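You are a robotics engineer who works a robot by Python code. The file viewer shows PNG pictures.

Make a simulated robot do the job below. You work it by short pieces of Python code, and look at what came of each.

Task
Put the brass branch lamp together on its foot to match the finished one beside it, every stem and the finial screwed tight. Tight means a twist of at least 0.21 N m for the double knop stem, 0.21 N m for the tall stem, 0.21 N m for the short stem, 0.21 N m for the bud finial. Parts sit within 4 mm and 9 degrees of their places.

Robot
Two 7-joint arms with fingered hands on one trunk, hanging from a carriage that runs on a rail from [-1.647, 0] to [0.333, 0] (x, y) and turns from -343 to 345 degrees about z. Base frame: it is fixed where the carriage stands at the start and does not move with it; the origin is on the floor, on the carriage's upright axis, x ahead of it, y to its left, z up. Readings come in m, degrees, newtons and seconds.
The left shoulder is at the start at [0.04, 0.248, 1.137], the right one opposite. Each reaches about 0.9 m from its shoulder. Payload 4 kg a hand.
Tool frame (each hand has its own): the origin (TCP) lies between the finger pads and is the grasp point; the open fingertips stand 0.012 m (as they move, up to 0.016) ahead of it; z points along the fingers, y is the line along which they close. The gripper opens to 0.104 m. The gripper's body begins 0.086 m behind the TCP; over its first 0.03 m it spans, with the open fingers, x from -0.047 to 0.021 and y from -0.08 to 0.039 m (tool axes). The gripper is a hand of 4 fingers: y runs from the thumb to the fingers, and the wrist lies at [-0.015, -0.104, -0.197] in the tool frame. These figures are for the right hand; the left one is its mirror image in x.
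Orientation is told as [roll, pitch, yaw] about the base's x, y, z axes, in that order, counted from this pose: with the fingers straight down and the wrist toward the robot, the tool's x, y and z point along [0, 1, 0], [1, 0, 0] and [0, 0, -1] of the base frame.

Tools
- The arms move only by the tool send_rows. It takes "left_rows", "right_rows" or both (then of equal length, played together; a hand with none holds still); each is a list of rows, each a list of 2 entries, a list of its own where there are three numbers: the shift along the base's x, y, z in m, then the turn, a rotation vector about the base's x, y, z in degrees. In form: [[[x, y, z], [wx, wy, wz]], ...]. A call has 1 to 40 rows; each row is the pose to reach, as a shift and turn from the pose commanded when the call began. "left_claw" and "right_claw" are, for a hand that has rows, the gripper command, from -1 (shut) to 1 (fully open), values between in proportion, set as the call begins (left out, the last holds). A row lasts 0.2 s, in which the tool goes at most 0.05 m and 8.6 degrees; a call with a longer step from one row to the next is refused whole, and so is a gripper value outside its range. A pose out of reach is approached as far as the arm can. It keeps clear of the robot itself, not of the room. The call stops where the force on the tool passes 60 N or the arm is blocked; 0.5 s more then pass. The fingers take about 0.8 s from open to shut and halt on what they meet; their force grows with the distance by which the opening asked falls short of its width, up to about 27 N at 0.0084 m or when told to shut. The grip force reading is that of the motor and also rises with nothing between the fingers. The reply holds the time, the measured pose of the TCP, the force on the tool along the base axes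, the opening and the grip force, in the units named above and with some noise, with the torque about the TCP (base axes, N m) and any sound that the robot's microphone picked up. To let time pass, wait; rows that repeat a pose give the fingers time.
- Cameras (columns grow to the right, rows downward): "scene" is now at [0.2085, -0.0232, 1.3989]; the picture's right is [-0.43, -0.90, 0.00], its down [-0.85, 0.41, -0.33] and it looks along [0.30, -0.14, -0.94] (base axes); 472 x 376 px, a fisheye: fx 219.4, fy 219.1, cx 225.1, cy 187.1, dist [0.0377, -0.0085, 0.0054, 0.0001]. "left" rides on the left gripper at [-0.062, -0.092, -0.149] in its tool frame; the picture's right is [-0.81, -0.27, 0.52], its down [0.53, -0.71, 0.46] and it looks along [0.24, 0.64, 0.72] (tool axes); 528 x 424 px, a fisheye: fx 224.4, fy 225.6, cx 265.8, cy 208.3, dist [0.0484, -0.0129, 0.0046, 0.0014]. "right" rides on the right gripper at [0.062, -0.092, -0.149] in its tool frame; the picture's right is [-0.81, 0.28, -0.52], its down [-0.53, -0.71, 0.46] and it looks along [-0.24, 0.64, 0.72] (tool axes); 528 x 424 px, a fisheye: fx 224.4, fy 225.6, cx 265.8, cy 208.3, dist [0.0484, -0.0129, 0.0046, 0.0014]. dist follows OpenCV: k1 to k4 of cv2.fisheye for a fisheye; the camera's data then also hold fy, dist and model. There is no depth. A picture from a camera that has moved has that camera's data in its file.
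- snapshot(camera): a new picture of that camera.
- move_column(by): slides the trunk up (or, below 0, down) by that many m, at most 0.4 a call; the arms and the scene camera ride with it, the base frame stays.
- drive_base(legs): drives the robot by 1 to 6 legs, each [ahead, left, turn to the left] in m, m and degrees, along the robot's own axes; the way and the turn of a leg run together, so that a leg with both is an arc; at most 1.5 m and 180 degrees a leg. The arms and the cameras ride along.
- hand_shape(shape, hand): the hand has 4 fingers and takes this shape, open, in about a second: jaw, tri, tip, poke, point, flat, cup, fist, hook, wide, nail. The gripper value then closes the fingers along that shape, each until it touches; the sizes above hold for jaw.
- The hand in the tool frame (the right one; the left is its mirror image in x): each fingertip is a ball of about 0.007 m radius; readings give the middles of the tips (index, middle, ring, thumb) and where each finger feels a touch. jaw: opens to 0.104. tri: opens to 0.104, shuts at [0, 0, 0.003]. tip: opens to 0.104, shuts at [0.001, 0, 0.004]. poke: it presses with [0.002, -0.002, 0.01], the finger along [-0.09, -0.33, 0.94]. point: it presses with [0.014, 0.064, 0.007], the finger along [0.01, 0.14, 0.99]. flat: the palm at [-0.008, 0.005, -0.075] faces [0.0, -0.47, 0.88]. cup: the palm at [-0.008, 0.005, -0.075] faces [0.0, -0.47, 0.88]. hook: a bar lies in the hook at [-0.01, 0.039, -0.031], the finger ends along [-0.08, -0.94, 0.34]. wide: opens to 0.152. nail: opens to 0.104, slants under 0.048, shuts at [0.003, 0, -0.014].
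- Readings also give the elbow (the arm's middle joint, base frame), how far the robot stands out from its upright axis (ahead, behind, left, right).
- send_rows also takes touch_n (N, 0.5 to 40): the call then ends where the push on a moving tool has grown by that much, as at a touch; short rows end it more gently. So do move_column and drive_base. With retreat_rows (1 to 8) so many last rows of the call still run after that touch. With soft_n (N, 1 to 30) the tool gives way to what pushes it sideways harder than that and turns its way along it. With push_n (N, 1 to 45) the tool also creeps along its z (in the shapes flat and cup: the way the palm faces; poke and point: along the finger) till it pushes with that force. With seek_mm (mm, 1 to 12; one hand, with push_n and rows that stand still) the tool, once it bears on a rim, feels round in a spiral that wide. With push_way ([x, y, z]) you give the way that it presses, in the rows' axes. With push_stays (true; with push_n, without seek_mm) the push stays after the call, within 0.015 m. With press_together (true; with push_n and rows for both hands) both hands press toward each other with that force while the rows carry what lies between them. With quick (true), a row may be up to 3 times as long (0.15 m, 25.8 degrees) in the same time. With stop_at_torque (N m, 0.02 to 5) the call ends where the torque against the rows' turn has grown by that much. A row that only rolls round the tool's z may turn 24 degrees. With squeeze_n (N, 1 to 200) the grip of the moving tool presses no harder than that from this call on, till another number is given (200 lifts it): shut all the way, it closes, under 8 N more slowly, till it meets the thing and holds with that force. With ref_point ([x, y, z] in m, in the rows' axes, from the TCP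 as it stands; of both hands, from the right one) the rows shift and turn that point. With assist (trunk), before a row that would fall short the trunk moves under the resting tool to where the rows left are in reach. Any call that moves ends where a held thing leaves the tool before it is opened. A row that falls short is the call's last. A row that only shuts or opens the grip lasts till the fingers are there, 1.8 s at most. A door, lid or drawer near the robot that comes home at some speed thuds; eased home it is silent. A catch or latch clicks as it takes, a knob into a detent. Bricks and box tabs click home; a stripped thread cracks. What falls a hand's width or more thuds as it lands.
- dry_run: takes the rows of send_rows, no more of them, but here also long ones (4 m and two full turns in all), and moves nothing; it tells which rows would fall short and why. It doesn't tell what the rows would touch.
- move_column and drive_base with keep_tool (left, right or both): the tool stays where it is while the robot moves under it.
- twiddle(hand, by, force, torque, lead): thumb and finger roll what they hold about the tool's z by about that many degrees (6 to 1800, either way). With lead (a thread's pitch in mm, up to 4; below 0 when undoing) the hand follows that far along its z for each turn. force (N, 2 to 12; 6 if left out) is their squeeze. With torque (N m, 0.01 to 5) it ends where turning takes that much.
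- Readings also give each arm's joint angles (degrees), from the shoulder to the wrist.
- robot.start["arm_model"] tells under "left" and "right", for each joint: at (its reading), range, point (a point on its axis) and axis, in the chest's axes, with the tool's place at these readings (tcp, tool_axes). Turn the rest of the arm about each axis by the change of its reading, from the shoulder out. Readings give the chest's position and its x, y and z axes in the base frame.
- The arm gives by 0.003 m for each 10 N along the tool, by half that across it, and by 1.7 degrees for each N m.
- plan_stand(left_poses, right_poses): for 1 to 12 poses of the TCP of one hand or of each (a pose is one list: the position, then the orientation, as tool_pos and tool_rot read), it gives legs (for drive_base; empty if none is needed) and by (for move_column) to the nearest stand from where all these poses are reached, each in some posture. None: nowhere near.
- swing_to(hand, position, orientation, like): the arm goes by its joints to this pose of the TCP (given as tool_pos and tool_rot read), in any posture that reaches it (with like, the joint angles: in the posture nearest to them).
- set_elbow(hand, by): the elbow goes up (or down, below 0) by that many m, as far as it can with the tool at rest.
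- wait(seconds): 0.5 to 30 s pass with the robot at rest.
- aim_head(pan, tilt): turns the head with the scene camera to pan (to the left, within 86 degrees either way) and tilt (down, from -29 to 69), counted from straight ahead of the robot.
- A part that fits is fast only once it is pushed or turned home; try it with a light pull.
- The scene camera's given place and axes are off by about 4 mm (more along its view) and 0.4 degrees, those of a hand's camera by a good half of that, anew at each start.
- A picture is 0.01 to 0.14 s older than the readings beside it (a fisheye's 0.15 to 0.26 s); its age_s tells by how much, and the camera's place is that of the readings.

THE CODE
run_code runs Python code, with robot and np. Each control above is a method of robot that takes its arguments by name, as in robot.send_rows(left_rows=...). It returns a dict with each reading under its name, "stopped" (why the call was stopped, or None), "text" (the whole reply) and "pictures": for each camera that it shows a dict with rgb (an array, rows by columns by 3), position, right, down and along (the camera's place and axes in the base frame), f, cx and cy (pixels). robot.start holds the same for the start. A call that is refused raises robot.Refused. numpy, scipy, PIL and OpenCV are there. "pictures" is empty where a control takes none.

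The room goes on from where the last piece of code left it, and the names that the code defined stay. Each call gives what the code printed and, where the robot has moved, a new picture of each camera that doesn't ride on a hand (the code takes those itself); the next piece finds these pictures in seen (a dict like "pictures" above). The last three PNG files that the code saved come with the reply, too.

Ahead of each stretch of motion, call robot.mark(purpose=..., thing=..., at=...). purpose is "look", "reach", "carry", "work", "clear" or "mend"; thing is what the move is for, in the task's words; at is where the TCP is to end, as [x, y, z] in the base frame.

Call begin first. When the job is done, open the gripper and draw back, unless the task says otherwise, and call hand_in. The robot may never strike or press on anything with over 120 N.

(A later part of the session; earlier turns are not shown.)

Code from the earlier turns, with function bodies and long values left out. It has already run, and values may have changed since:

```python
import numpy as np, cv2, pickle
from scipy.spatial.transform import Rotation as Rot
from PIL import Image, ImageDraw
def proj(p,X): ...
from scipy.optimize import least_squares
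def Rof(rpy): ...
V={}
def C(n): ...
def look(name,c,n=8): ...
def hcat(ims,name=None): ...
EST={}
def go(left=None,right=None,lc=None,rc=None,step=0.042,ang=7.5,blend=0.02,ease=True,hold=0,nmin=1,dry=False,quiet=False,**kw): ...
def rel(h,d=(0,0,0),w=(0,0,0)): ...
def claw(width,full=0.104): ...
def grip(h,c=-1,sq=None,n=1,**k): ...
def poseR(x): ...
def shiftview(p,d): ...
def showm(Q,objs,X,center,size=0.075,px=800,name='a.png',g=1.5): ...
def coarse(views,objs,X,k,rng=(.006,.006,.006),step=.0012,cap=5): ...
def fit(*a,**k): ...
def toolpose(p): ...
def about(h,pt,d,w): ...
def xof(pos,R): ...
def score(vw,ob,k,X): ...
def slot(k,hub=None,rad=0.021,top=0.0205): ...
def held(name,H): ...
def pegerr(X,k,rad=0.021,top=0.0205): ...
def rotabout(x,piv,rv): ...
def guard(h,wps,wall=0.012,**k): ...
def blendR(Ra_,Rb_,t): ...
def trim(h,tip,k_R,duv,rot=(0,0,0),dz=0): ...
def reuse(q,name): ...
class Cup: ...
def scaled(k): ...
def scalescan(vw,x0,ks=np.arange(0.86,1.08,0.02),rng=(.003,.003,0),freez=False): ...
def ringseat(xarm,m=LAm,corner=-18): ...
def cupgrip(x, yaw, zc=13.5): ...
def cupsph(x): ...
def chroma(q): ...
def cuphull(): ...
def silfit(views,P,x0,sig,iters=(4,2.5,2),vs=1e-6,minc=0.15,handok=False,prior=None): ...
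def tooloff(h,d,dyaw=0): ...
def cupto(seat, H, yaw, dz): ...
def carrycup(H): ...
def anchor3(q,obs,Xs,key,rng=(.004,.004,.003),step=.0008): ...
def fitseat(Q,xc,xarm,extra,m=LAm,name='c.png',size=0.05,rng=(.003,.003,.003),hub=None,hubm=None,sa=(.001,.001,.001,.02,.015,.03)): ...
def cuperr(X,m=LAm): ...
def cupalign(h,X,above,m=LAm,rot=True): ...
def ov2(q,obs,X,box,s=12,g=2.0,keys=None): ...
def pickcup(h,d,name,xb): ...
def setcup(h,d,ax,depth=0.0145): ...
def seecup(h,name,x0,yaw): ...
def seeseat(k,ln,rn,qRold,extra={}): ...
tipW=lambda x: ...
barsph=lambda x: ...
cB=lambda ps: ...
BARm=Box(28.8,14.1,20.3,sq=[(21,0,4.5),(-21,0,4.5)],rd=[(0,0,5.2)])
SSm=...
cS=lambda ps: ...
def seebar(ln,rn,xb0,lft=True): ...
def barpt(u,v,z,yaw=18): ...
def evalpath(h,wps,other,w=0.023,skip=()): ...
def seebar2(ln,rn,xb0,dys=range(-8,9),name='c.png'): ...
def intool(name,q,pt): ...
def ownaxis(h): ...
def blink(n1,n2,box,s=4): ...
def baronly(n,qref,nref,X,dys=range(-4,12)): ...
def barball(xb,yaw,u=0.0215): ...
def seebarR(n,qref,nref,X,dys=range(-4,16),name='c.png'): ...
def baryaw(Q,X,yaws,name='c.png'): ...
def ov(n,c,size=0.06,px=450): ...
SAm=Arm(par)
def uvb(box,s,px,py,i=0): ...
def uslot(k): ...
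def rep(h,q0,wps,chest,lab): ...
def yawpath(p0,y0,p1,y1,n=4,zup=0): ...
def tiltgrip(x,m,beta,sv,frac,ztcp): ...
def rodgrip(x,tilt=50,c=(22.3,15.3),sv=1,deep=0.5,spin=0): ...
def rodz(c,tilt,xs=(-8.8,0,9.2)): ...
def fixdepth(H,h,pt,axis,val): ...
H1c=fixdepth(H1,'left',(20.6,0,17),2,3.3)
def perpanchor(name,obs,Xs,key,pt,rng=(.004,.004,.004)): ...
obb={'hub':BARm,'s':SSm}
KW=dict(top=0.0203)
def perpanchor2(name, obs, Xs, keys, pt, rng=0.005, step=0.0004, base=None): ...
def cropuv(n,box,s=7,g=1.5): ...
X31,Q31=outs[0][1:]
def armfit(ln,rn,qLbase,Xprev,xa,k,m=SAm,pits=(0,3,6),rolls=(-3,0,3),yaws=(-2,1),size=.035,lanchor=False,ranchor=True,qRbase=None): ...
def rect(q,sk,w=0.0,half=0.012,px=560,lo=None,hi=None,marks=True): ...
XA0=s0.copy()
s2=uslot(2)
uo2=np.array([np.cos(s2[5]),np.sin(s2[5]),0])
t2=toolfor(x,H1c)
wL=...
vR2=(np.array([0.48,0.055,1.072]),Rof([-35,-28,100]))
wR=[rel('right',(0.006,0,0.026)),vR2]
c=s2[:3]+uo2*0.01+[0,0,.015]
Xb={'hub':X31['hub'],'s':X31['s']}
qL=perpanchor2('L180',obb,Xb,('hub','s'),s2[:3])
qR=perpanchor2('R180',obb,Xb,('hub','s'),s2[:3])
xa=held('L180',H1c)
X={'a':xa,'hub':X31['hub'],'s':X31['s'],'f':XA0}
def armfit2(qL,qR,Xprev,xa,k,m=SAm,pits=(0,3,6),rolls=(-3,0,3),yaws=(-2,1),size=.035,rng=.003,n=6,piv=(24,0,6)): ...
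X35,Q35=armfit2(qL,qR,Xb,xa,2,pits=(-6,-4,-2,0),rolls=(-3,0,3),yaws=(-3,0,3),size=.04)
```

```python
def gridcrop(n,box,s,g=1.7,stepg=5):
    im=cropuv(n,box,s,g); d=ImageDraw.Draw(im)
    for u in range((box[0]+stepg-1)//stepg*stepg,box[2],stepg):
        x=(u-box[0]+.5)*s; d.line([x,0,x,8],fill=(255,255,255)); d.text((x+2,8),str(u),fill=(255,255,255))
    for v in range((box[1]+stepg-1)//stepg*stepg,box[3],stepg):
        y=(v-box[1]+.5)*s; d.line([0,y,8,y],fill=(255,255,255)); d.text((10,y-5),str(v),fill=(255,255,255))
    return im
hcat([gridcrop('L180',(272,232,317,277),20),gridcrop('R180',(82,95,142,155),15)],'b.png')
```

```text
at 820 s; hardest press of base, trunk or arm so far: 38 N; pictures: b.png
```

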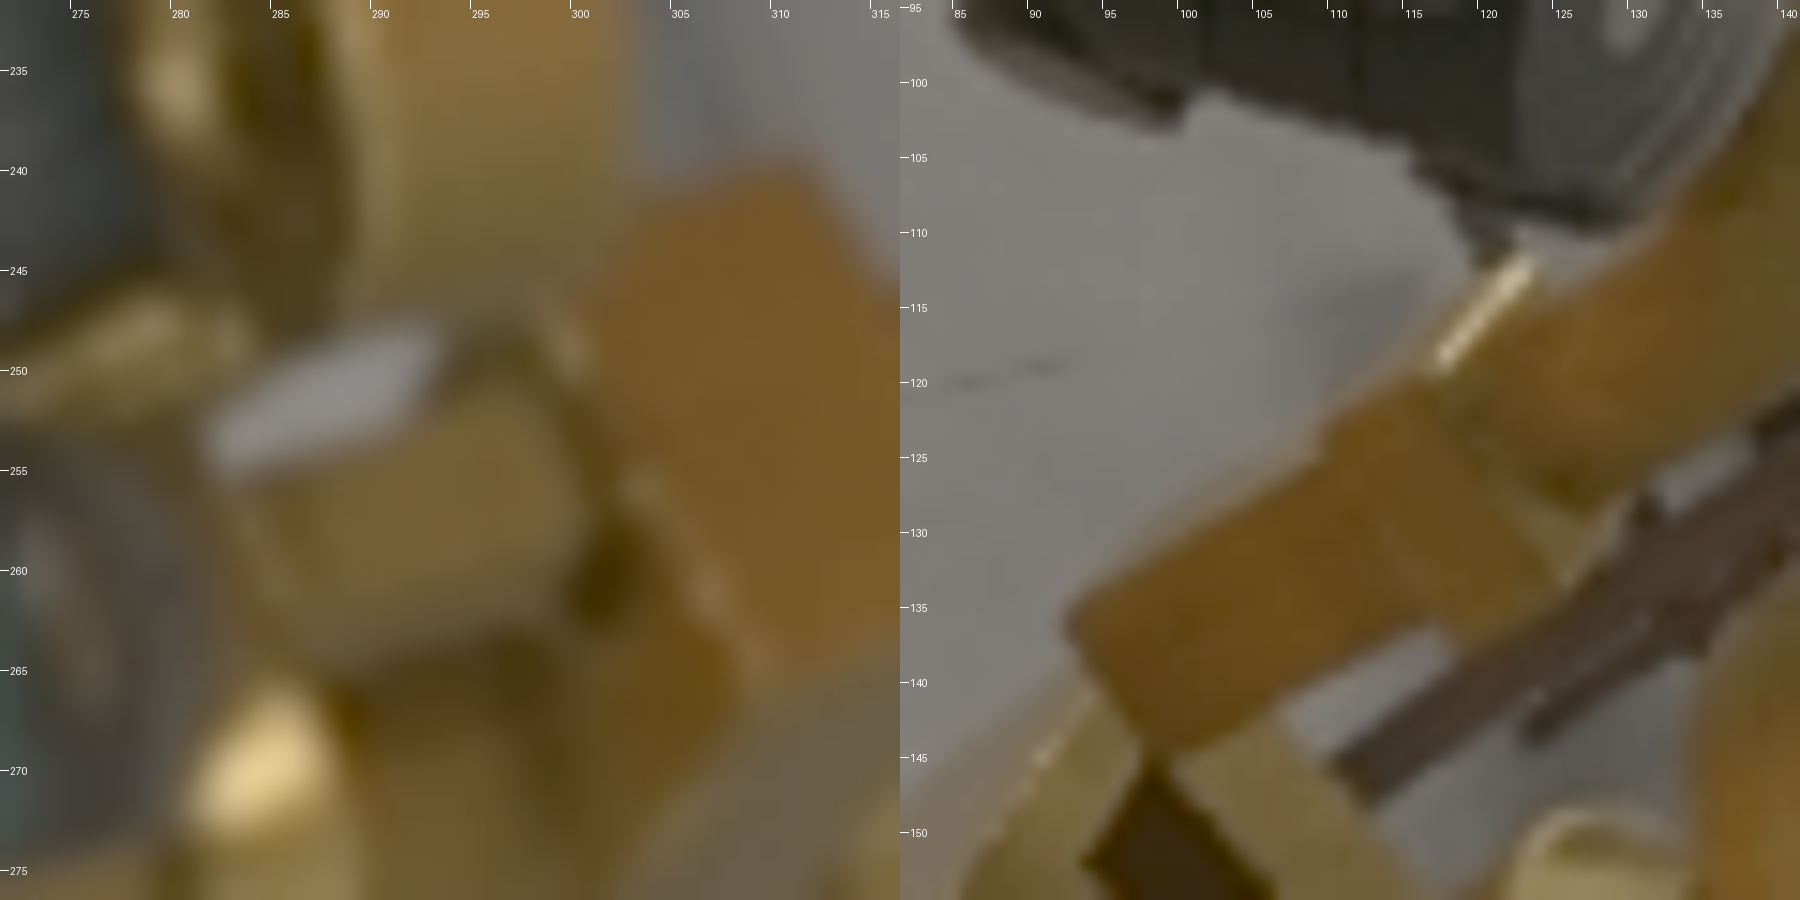

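```python
a=3.9
def solve(obs,x0,free=True):
    def f(z):
        x=z[:6]; w0,w1=z[6:]; r=[]
        for q,m,uv in obs:
            m=[m[0],m[1],{'b':w0,'t':w1}.get(m[2],m[2])]; r.append(proj(q,poseR(x)@np.array(m,float)/1e3+x[:3])-np.array(uv))
        return np.concatenate(r+[[(w0+1)/2,(w1-4.5)/2]])
    s=least_squares(f,np.r_[x0,-1,4.5],x_scale=[.001]*3+[.02]*3+[1,1]); print('collar w',np.round(s.x[6:],1),'res',np.round(s.fun,1)); return s.x[:6]
qL,qR=Q35
obs=[(qL,(a,a,-17.6),(297.3,250.3)),(qL,(a,-a,-17.6),(300.8,258.0)),(qL,(-a,-a,-17.6),(299.3,262.0)),(qL,(48.3,0,12.2),(283.2,234.7)),
     (qR,(a,a,-17.6),(92.2,136.0)),(qR,(-a,a,-17.6),(98.7,145.5)),(qR,(6,6,'b'),(109.5,123.5)),(qR,(-6,6,'b'),(119.2,138.3)),(qR,(6,6,'t'),(116.8,119.3)),(qR,(-6,6,'t'),(126.3,133.3)),(qR,(6,-6,'t'),(123.7,111.5))]
xs=solve(obs,xa); X36=dict(X35); X36['a']=xs; pegerr(X36,2,**KW)
showm(Q35,{'a':SAm,'hub':BARm,'s':SSm},X36,c,size=.04,px=900,name='c.png',g=1.8);
```

```text
collar w [-0.9  4.7] res [ 0.6  0.9  0.5  0.  -0.3 -0.1 -1.   0.7 -0.3  0.7  0.7  1.1 -1.1 -1.   0.9  0.8 -1.1 -1.4  1.   1.7 -0.9 -1.8  0.1  0.1]
tip off (u,v,w) mm [ 7.7 -1.2  4.8] rot [-2.8 -3.8 -2.3]
at 820 s; hardest press of base, trunk or arm so far: 38 N; pictures: c.png
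```

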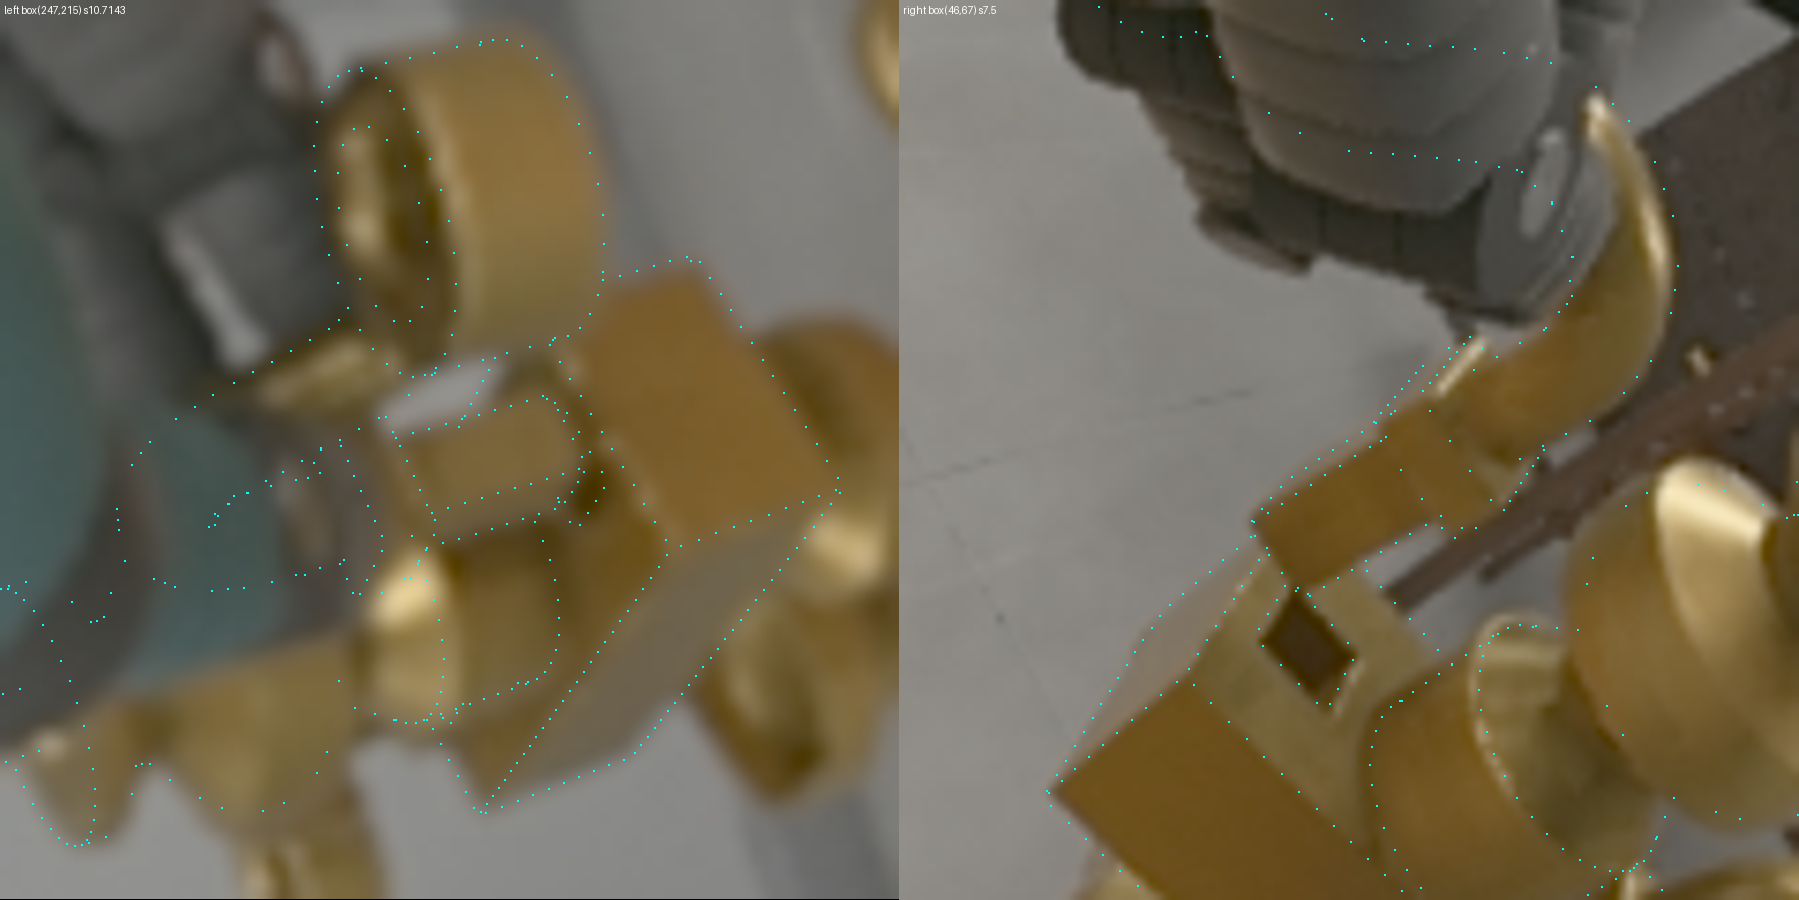

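```python
tip,s,Rs,Ra=pegerr(X36,2,**KW)
tipE=tip-(Q35[0]['position']-C('L180')['position'])+(EST['left'][0]-toolpose(V['L180'])[0]); print(np.round(EST['left'][0]-toolpose(V['L180'])[0],4))
w1=about('left',tipE,Rs@np.array([-0.0075,0.0008,-0.0026]),Rs@np.array([2.2,5.0,1.5]))
wm=(0.5*(EST['left'][0]+w1[0])+[0,0,-0.0007],blendR(EST['left'][1],w1[1],0.7))
r=go(left=[wm,w1],step=0.004,ang=2,hold=1,blend=0.002,touch_n=3)
look('L181','left'); look('R181','right')
qL=perpanchor2('L181',obb,Xb,('hub','s'),s2[:3]); qR=reuse(Q35[1],'R181')
Rw=Rot.from_rotvec(Rs@np.array([2.2,5.0,1.5]),degrees=True).as_matrix(); xe=xof(tip+Rs@np.array([-0.0075,0.0008,-0.0026])+Rw@Ra@[0,0,0.018],Rw@Ra)
X=dict(X36); X['a']=xe
showm([qL,qR],{'a':SAm,'hub':BARm,'s':SSm},X,s2[:3]+[0,0,.012],size=.035,px=900,name='c.png',g=1.8)
uL=proj(qL,s2[:3]+[0,0,.006]).astype(int); uR=proj(qR,s2[:3]+[0,0,.01]).astype(int)
hcat([gridcrop('L181',(uL[0]-22,uL[1]-22,uL[0]+23,uL[1]+23),20),gridcrop('R181',(uR[0]-30,uR[1]-30,uR[0]+30,uR[1]+30),15)],'b.png')
```

```text
tip off (u,v,w) mm [ 7.7 -1.2  4.8] rot [-2.8 -3.8 -2.3]
[-0.0011 -0.0009 -0.001 ]
t 821.6 stopped: None chest [-0.1571, -0.0008, 1.464]
  left [0.3276, 0.0215, 1.0508] [50.1, 6.4, -66.6] F [-0.8, -0.2, -1.0] T [0.01, -0.02, -0.01] w 0.0041 g 8.0 tri q [7.2, 16.8, -48.7, 111.1, -16.5, -57.8, -27.8] elb [-0.0548, 0.3203, 1.152]
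  > left_touch: [[-0.0089, 0.003, 0.0021], [0.0076, 0.0025, 0.0039], -, [0.0006, -0.006, 0.0013]]
  > left joints allow a turn about the tool's z of: [130.0, -80.0]
L181 shift [ 0.1 -0.2  0.2] score 414
at 822 s; hardest press of base, trunk or arm so far: 38 N; pictures: scene, c.png, b.png
```

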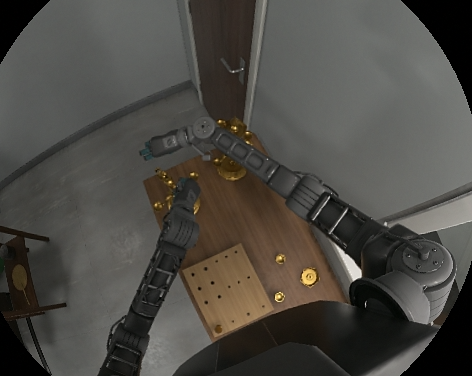

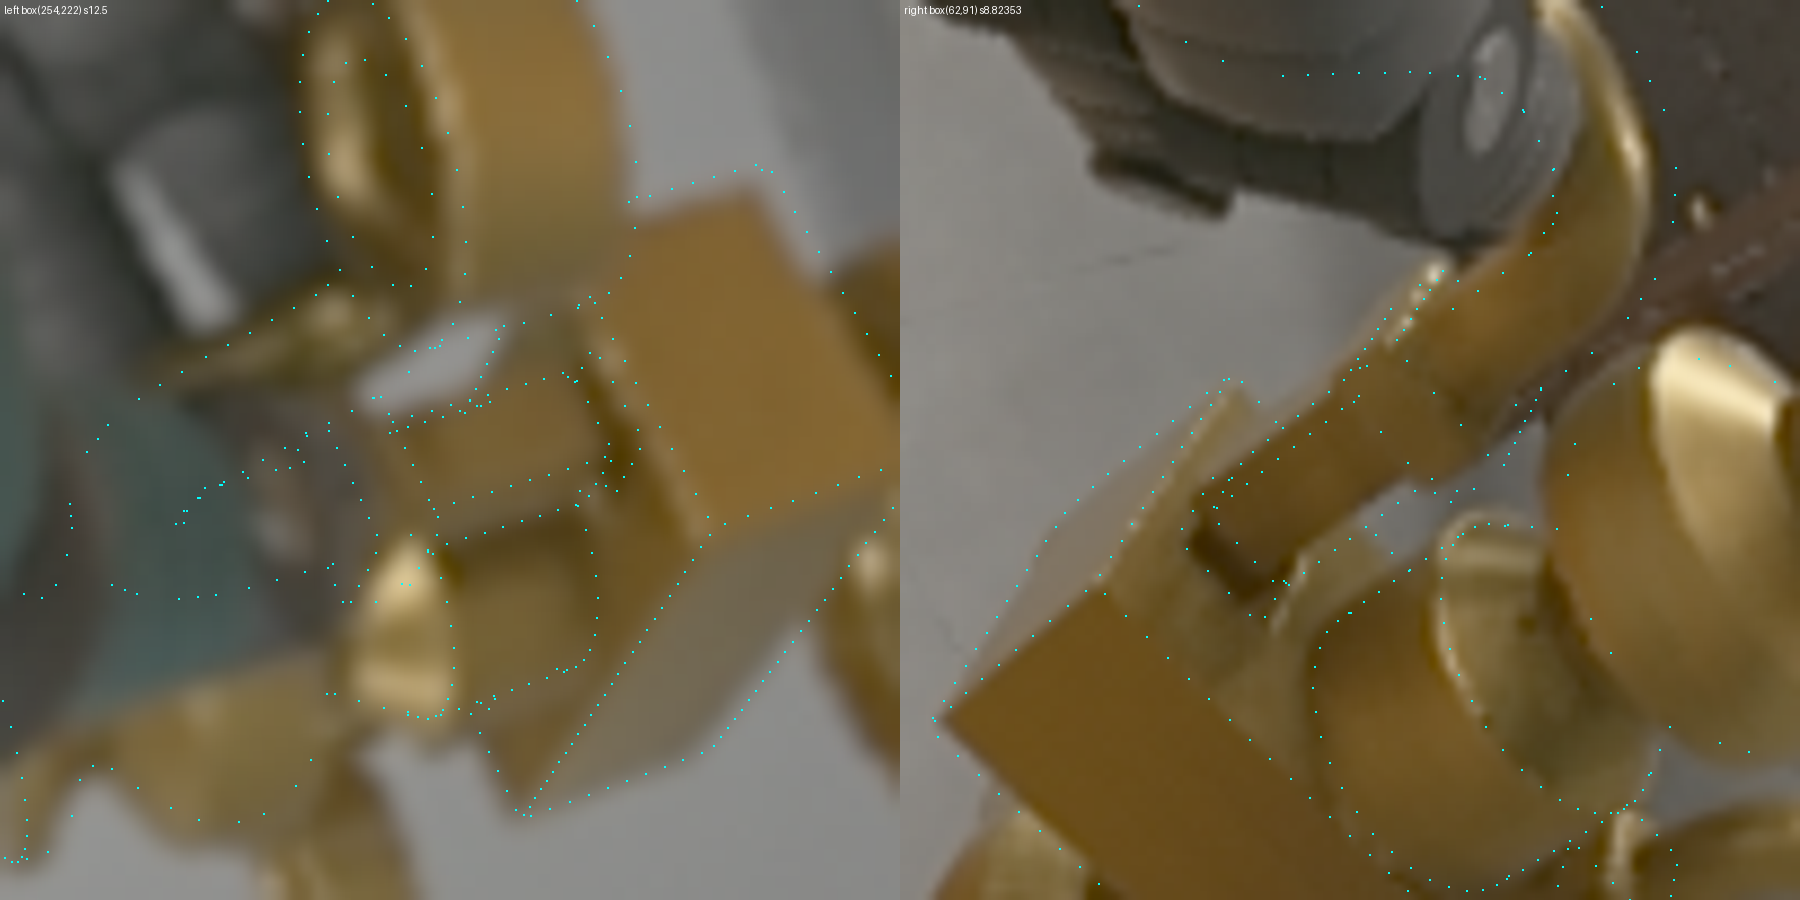

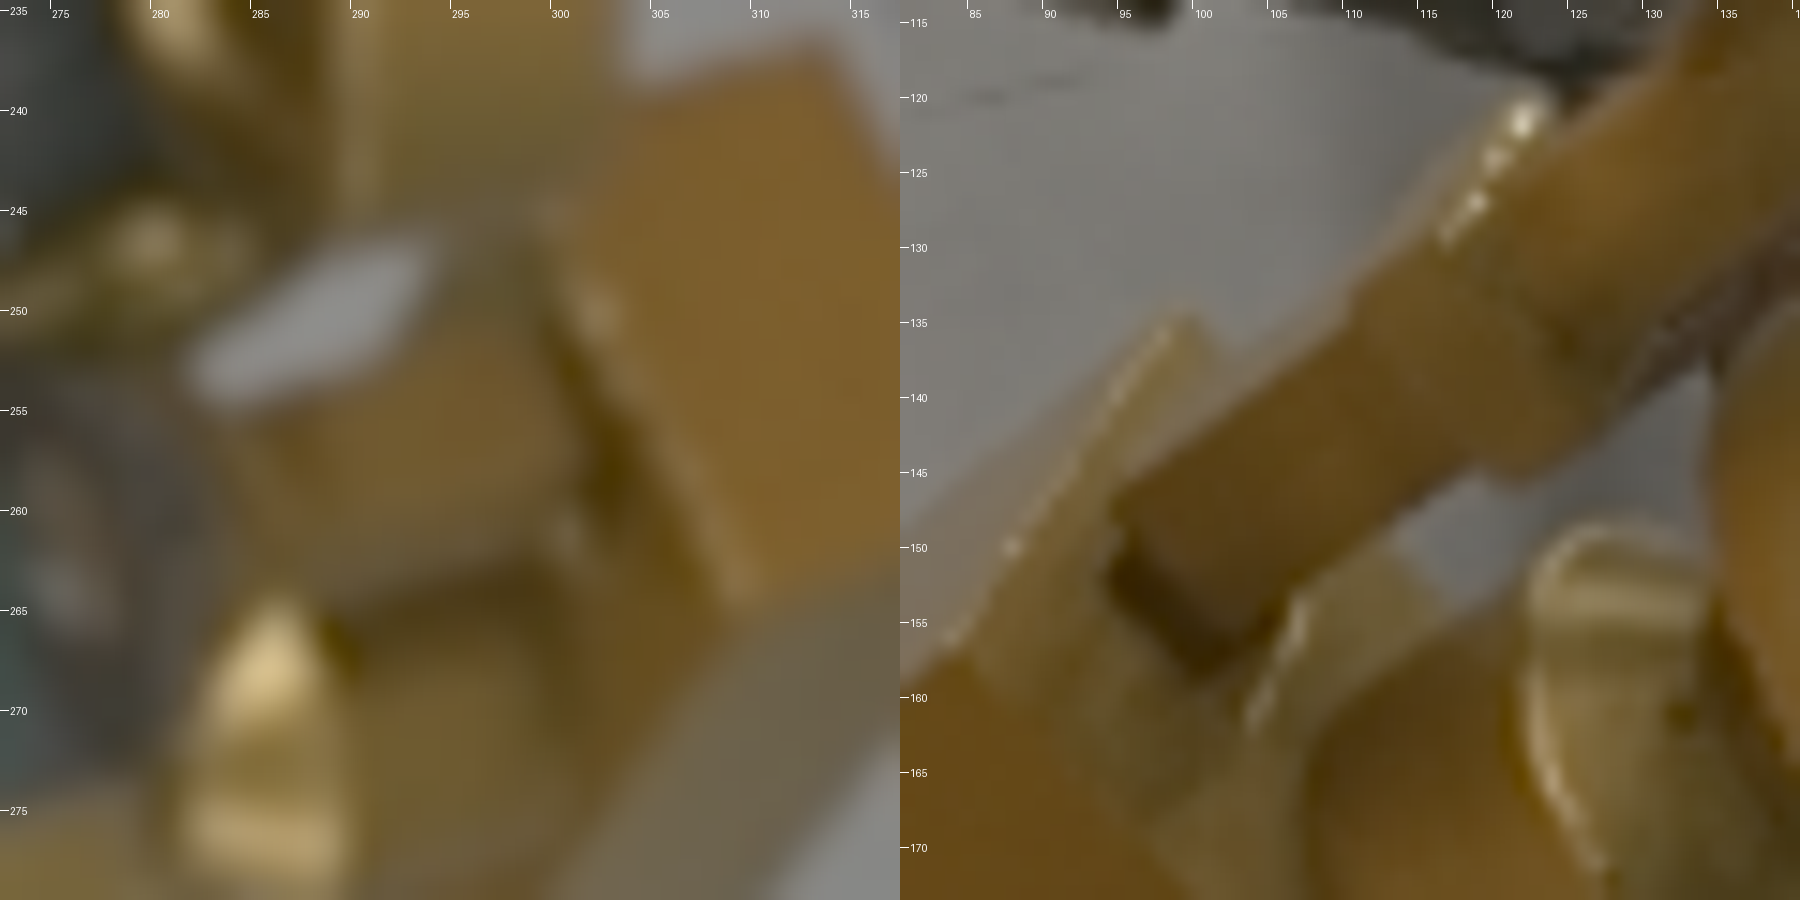

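```python
qL0=qL
# hand-marked bar corners in the left picture
bx=X36['hub']; Rb=poseR(bx); print([k for k in dir(BARm) if not k.startswith('__')], getattr(BARm,'h',None))
_,(qL,)=fit([shiftview(qL0,np.r_[(-(-1.1)*np.array(qL0['right'])-(1.0)*np.array(qL0['down']))*0.23/224,0,0,0])],obb,Xb,{'hub':[1e-6]*3,'s':[1e-6]*3},ws=(1.5,1.2),vs=(.0008,.02),use={(0,'hub')})
print(np.round((qL['position']-qL0['position'])*1e3,1))
obs=[(qL,(a,a,-17.6),(298.0,249.8)),(qL,(a,-a,-17.6),(301.5,257.3)),(qL,(-a,-a,-17.6),(299.8,261.3)),(qL,(48.3,0,12.2),(283.5,234.0)),
     (qR,(a,a,-17.6),(94.6,147.2)),(qR,(-a,a,-17.6),(102.0,156.3)),(qR,(5.7,5.7,'b'),(110.5,133.7)),(qR,(-5.7,5.7,'b'),(121.7,146.5)),(qR,(5.7,5.7,'t'),(116.5,130.0)),(qR,(5.7,-5.7,'t'),(123.0,120.3))]
xs=solve(obs,xe); X37=dict(X36); X37['a']=xs; pegerr(X37,2,**KW); Q37=[qL,qR]
showm(Q37,{'a':SAm,'hub':BARm,'s':SSm},X37,s2[:3]+[0,0,.008],size=.035,px=900,name='c.png',g=1.8)
sk=slot(2,X37['hub'],0.021,0.0203)
hcat([rect(Q35[1],sk),rect(qR,sk),rect(qL,sk)],'b.png');
```

```text
['h', 'hx', 'hy', 'inside', 'pts', 'rd', 'sq'] 0.020300000000000002
  hub [0.3723 0.0403 0.9909] tilt [ 0.5  0.  20.6] sd [0. 0. 0.] [0. 0. 0.]
  s [0.373  0.039  1.0117] tilt [ 0.  -0.2  0. ] sd [0. 0. 0.] [0. 0. 0.]
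  pts [(0, 'hub', 109, 0.21)]
[-1.  -0.7 -1.8]
collar w [-0.1  5. ] res [ 0.3  1.3  0.1  0.7 -0.6  0.5 -1.4  0.5 -0.6  1.4  0.3  1.1 -0.7 -0.6  0.6  0.8 -0.7 -1.5 -1.  -0.6  0.5  0.2]
tip off (u,v,w) mm [1.4 0.2 1.4] rot [-2.6  1.2 -0.9]
at 822 s; hardest press of base, trunk or arm so far: 38 N; pictures: c.png, b.png
```

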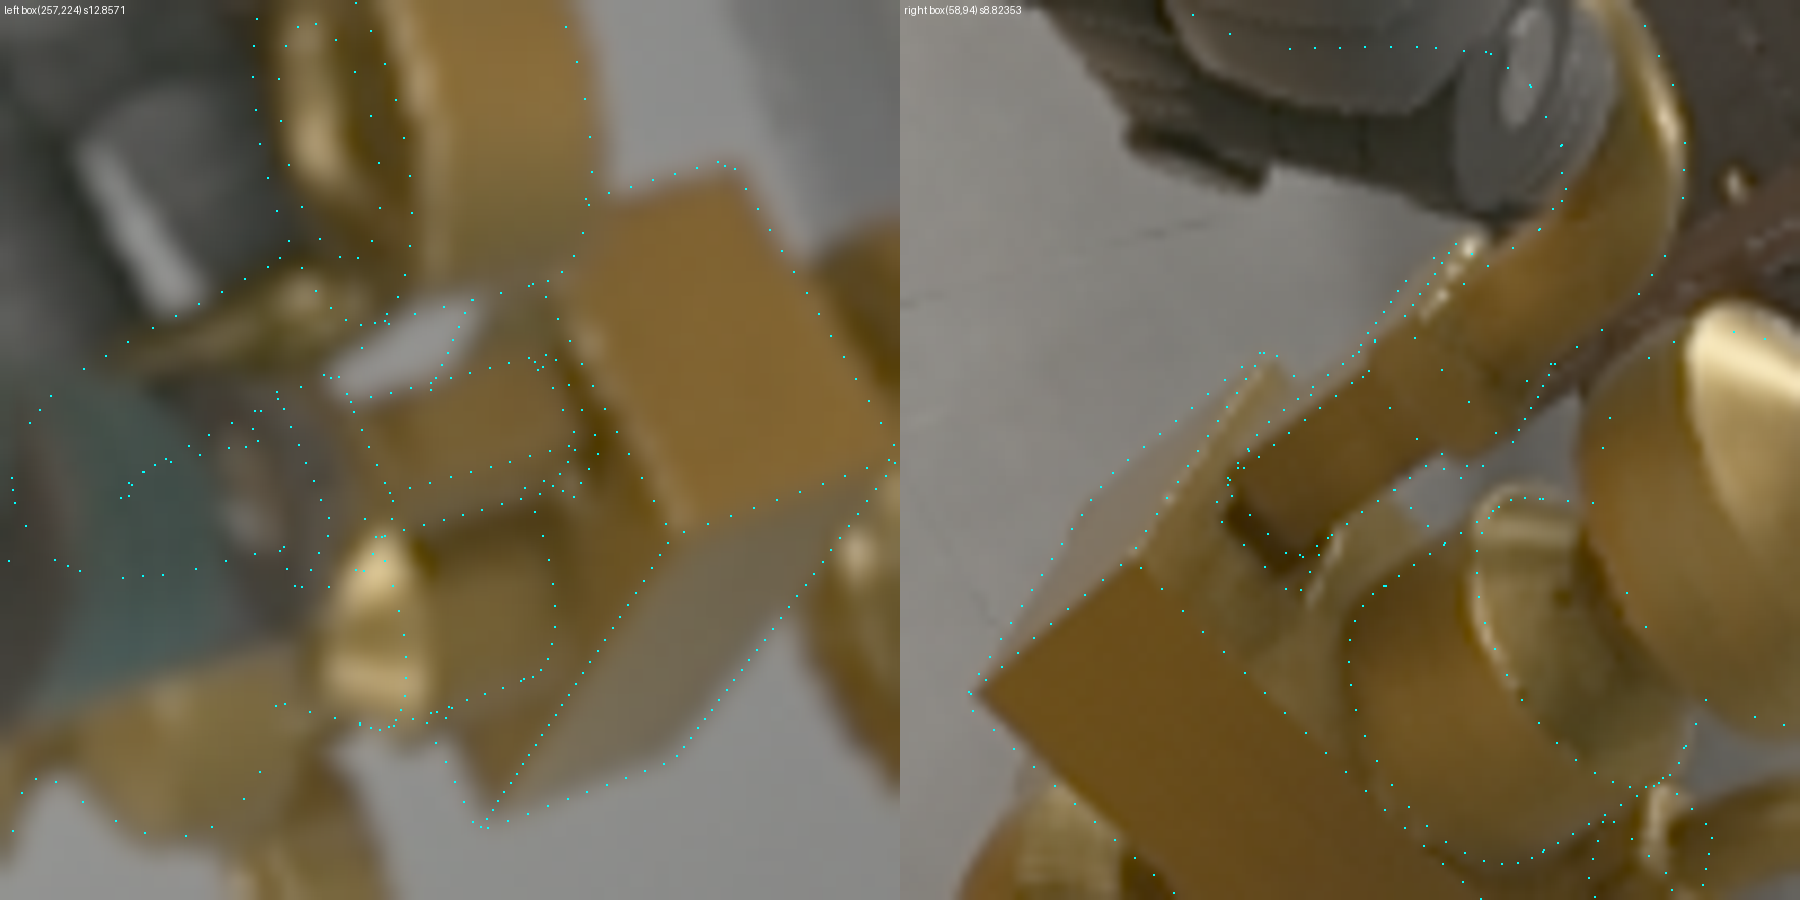

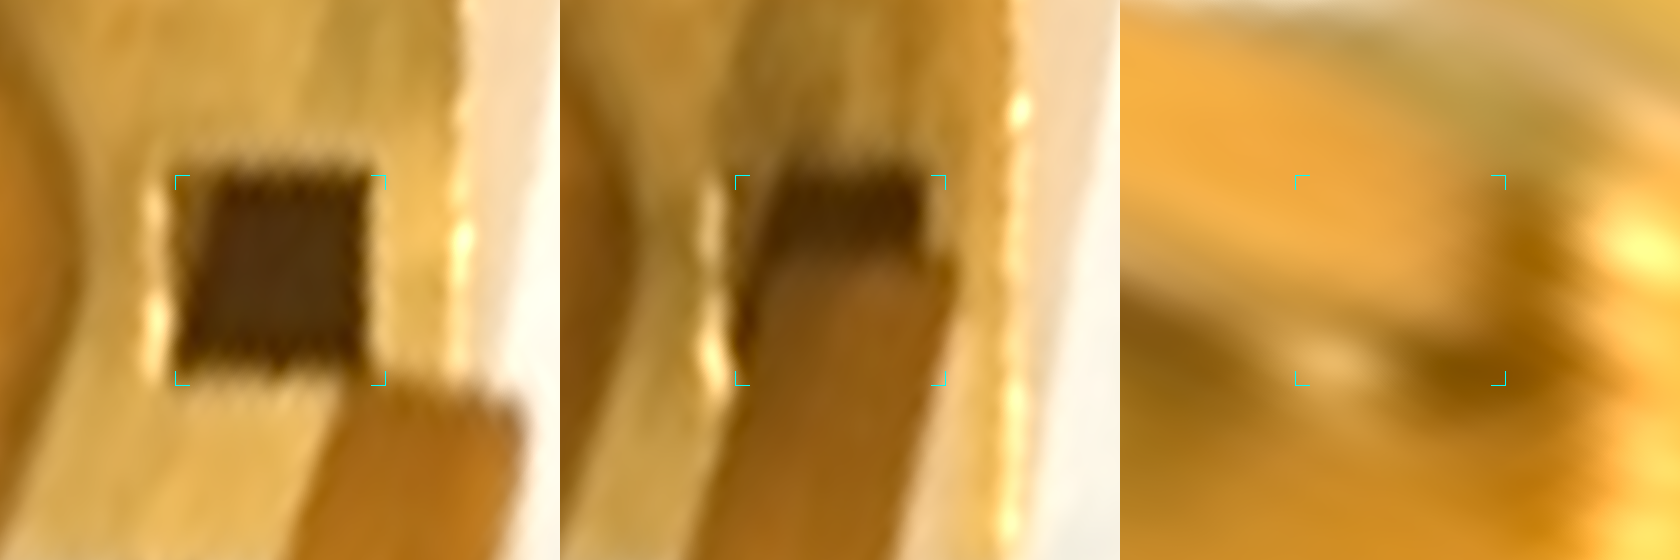

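```python
tip,s,Rs,Ra=pegerr(X37,2,**KW)
tipE=tip-(Q37[0]['position']-C('L181')['position'])+(EST['left'][0]-toolpose(V['L181'])[0])
robot.mark(purpose='carry',thing='second short arm into the near socket',at=[float(v) for v in EST['left'][0]+[0,0,-0.019]])
w=trim('left',tipE,Rs,(-2.3,0.1),rot=(1.5,0.8,0.5),dz=-0.009)
r=go(left=[w[0],w[0],w[1]],step=0.002,ang=1.5,hold=1,blend=0.0003,touch_n=2)
look('L182','left'); look('R182','right')
qR=reuse(Q35[1],'R182'); hcat([ov('R182',s2[:3]+[0,0,.01],0.035,800),rect(qR,sk,px=800)],'b.png');
```

```text
tip off (u,v,w) mm [1.4 0.2 1.4] rot [-2.6  1.2 -0.9]
t 823.6 stopped: None chest [-0.1571, -0.0008, 1.464]
  left [0.3292, 0.0233, 1.0402] [51.0, 4.6, -66.0] F [1.0, -0.1, -0.7] T [-0.01, 0.0, -0.01] w 0.0041 g 7.9 tri q [5.9, 17.1, -48.4, 109.7, -18.9, -54.2, -25.6] elb [-0.066, 0.3185, 1.1532]
  > left_touch: [[-0.0086, 0.0032, 0.0032], [0.009, 0.003, 0.0042], -, [0.0001, -0.0059, 0.003]]
  > left joints allow a turn about the tool's z of: [140.0, -80.0]
at 824 s; hardest press of base, trunk or arm so far: 38 N; pictures: scene, b.png
```

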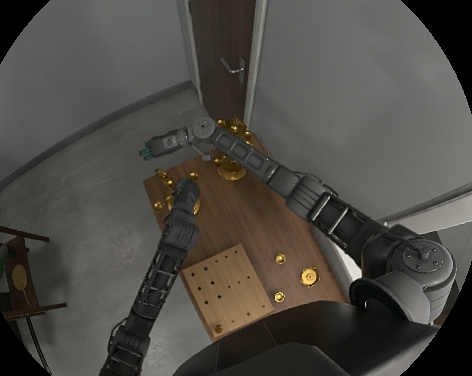

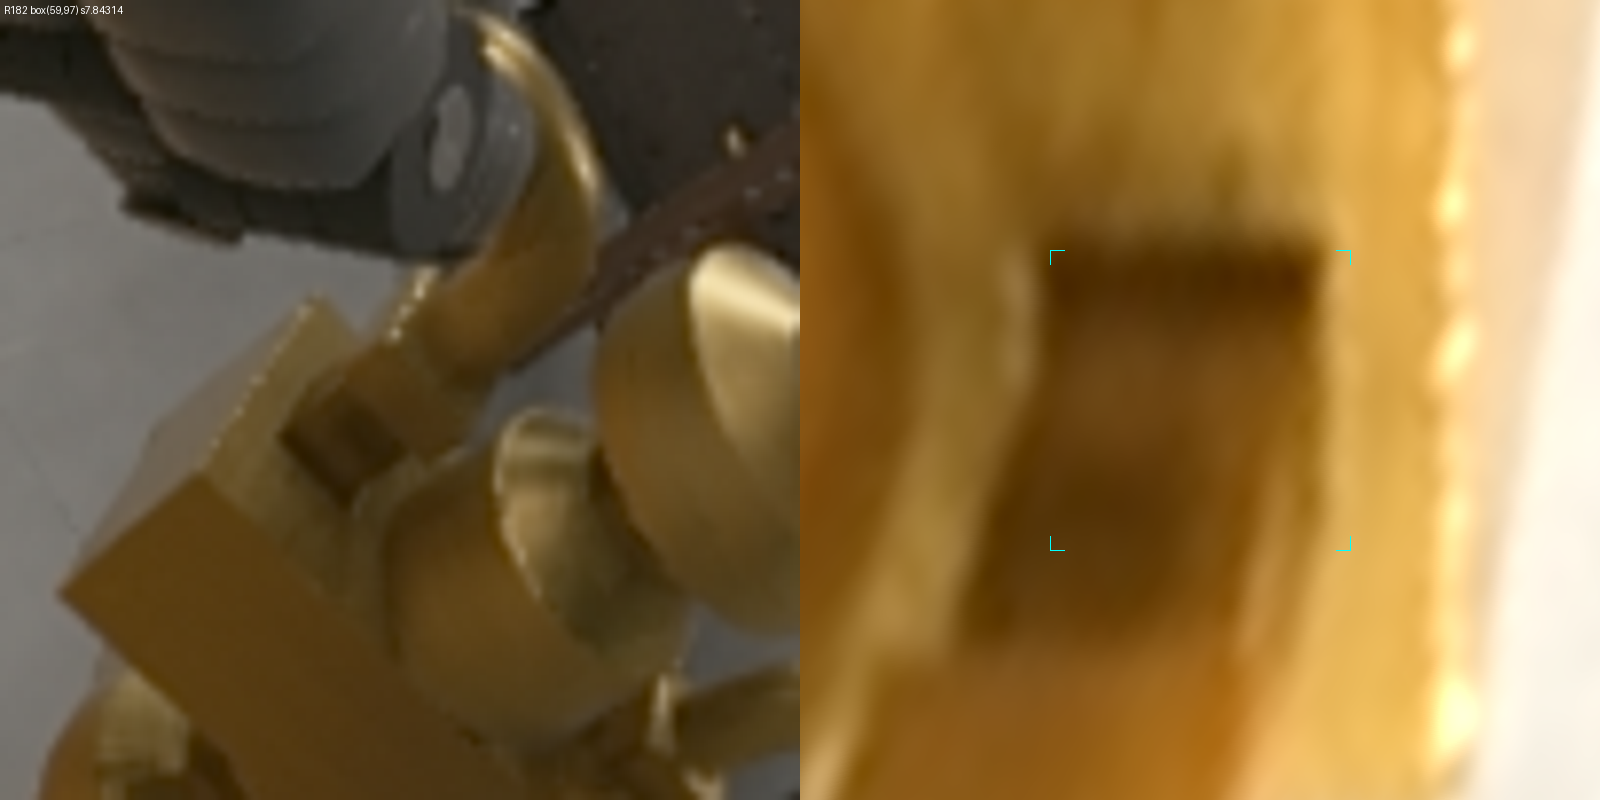

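```python
a1=about('left',s2[:3],(0,0,-0.0115),Rs@np.array([0,-1.0,0]))
r=go(left=[a1],step=0.002,hold=1,touch_n=2.5)
look('L183','left'); look('R183','right')
qR=reuse(Q35[1],'R183'); X={'a':s2,'hub':X37['hub'],'s':X37['s']}
im1=showm([qR],{'a':SAm,'hub':BARm,'s':SSm},X,s2[:3]+[0,0,.008],size=.04,px=900,name='c.png',g=1.8)
hcat([ov('R183',s2[:3]+[0,0,.01],0.04,900),ov('L183',s2[:3]+[0,0,.01],0.05,900)],'b.png');
```

```text
t 825.6 stopped: None chest [-0.1571, -0.0008, 1.4641]
  left [0.3291, 0.0226, 1.0309] [50.3, 4.6, -66.2] F [-0.4, -0.6, 2.4] T [0.0, -0.02, 0.0] w 0.0043 g 8.0 tri q [5.8, 17.0, -48.3, 108.4, -18.7, -53.2, -25.2] elb [-0.0638, 0.3186, 1.1504]
  > left_touch: [[-0.009, 0.0023, 0.0037], [0.0083, 0.0019, 0.0046], -, [0.0003, -0.0063, 0.0017]]
  > left joints allow a turn about the tool's z of: [130.0, -70.0]
at 826 s; hardest press of base, trunk or arm so far: 38 N; pictures: scene, c.png, b.png
```

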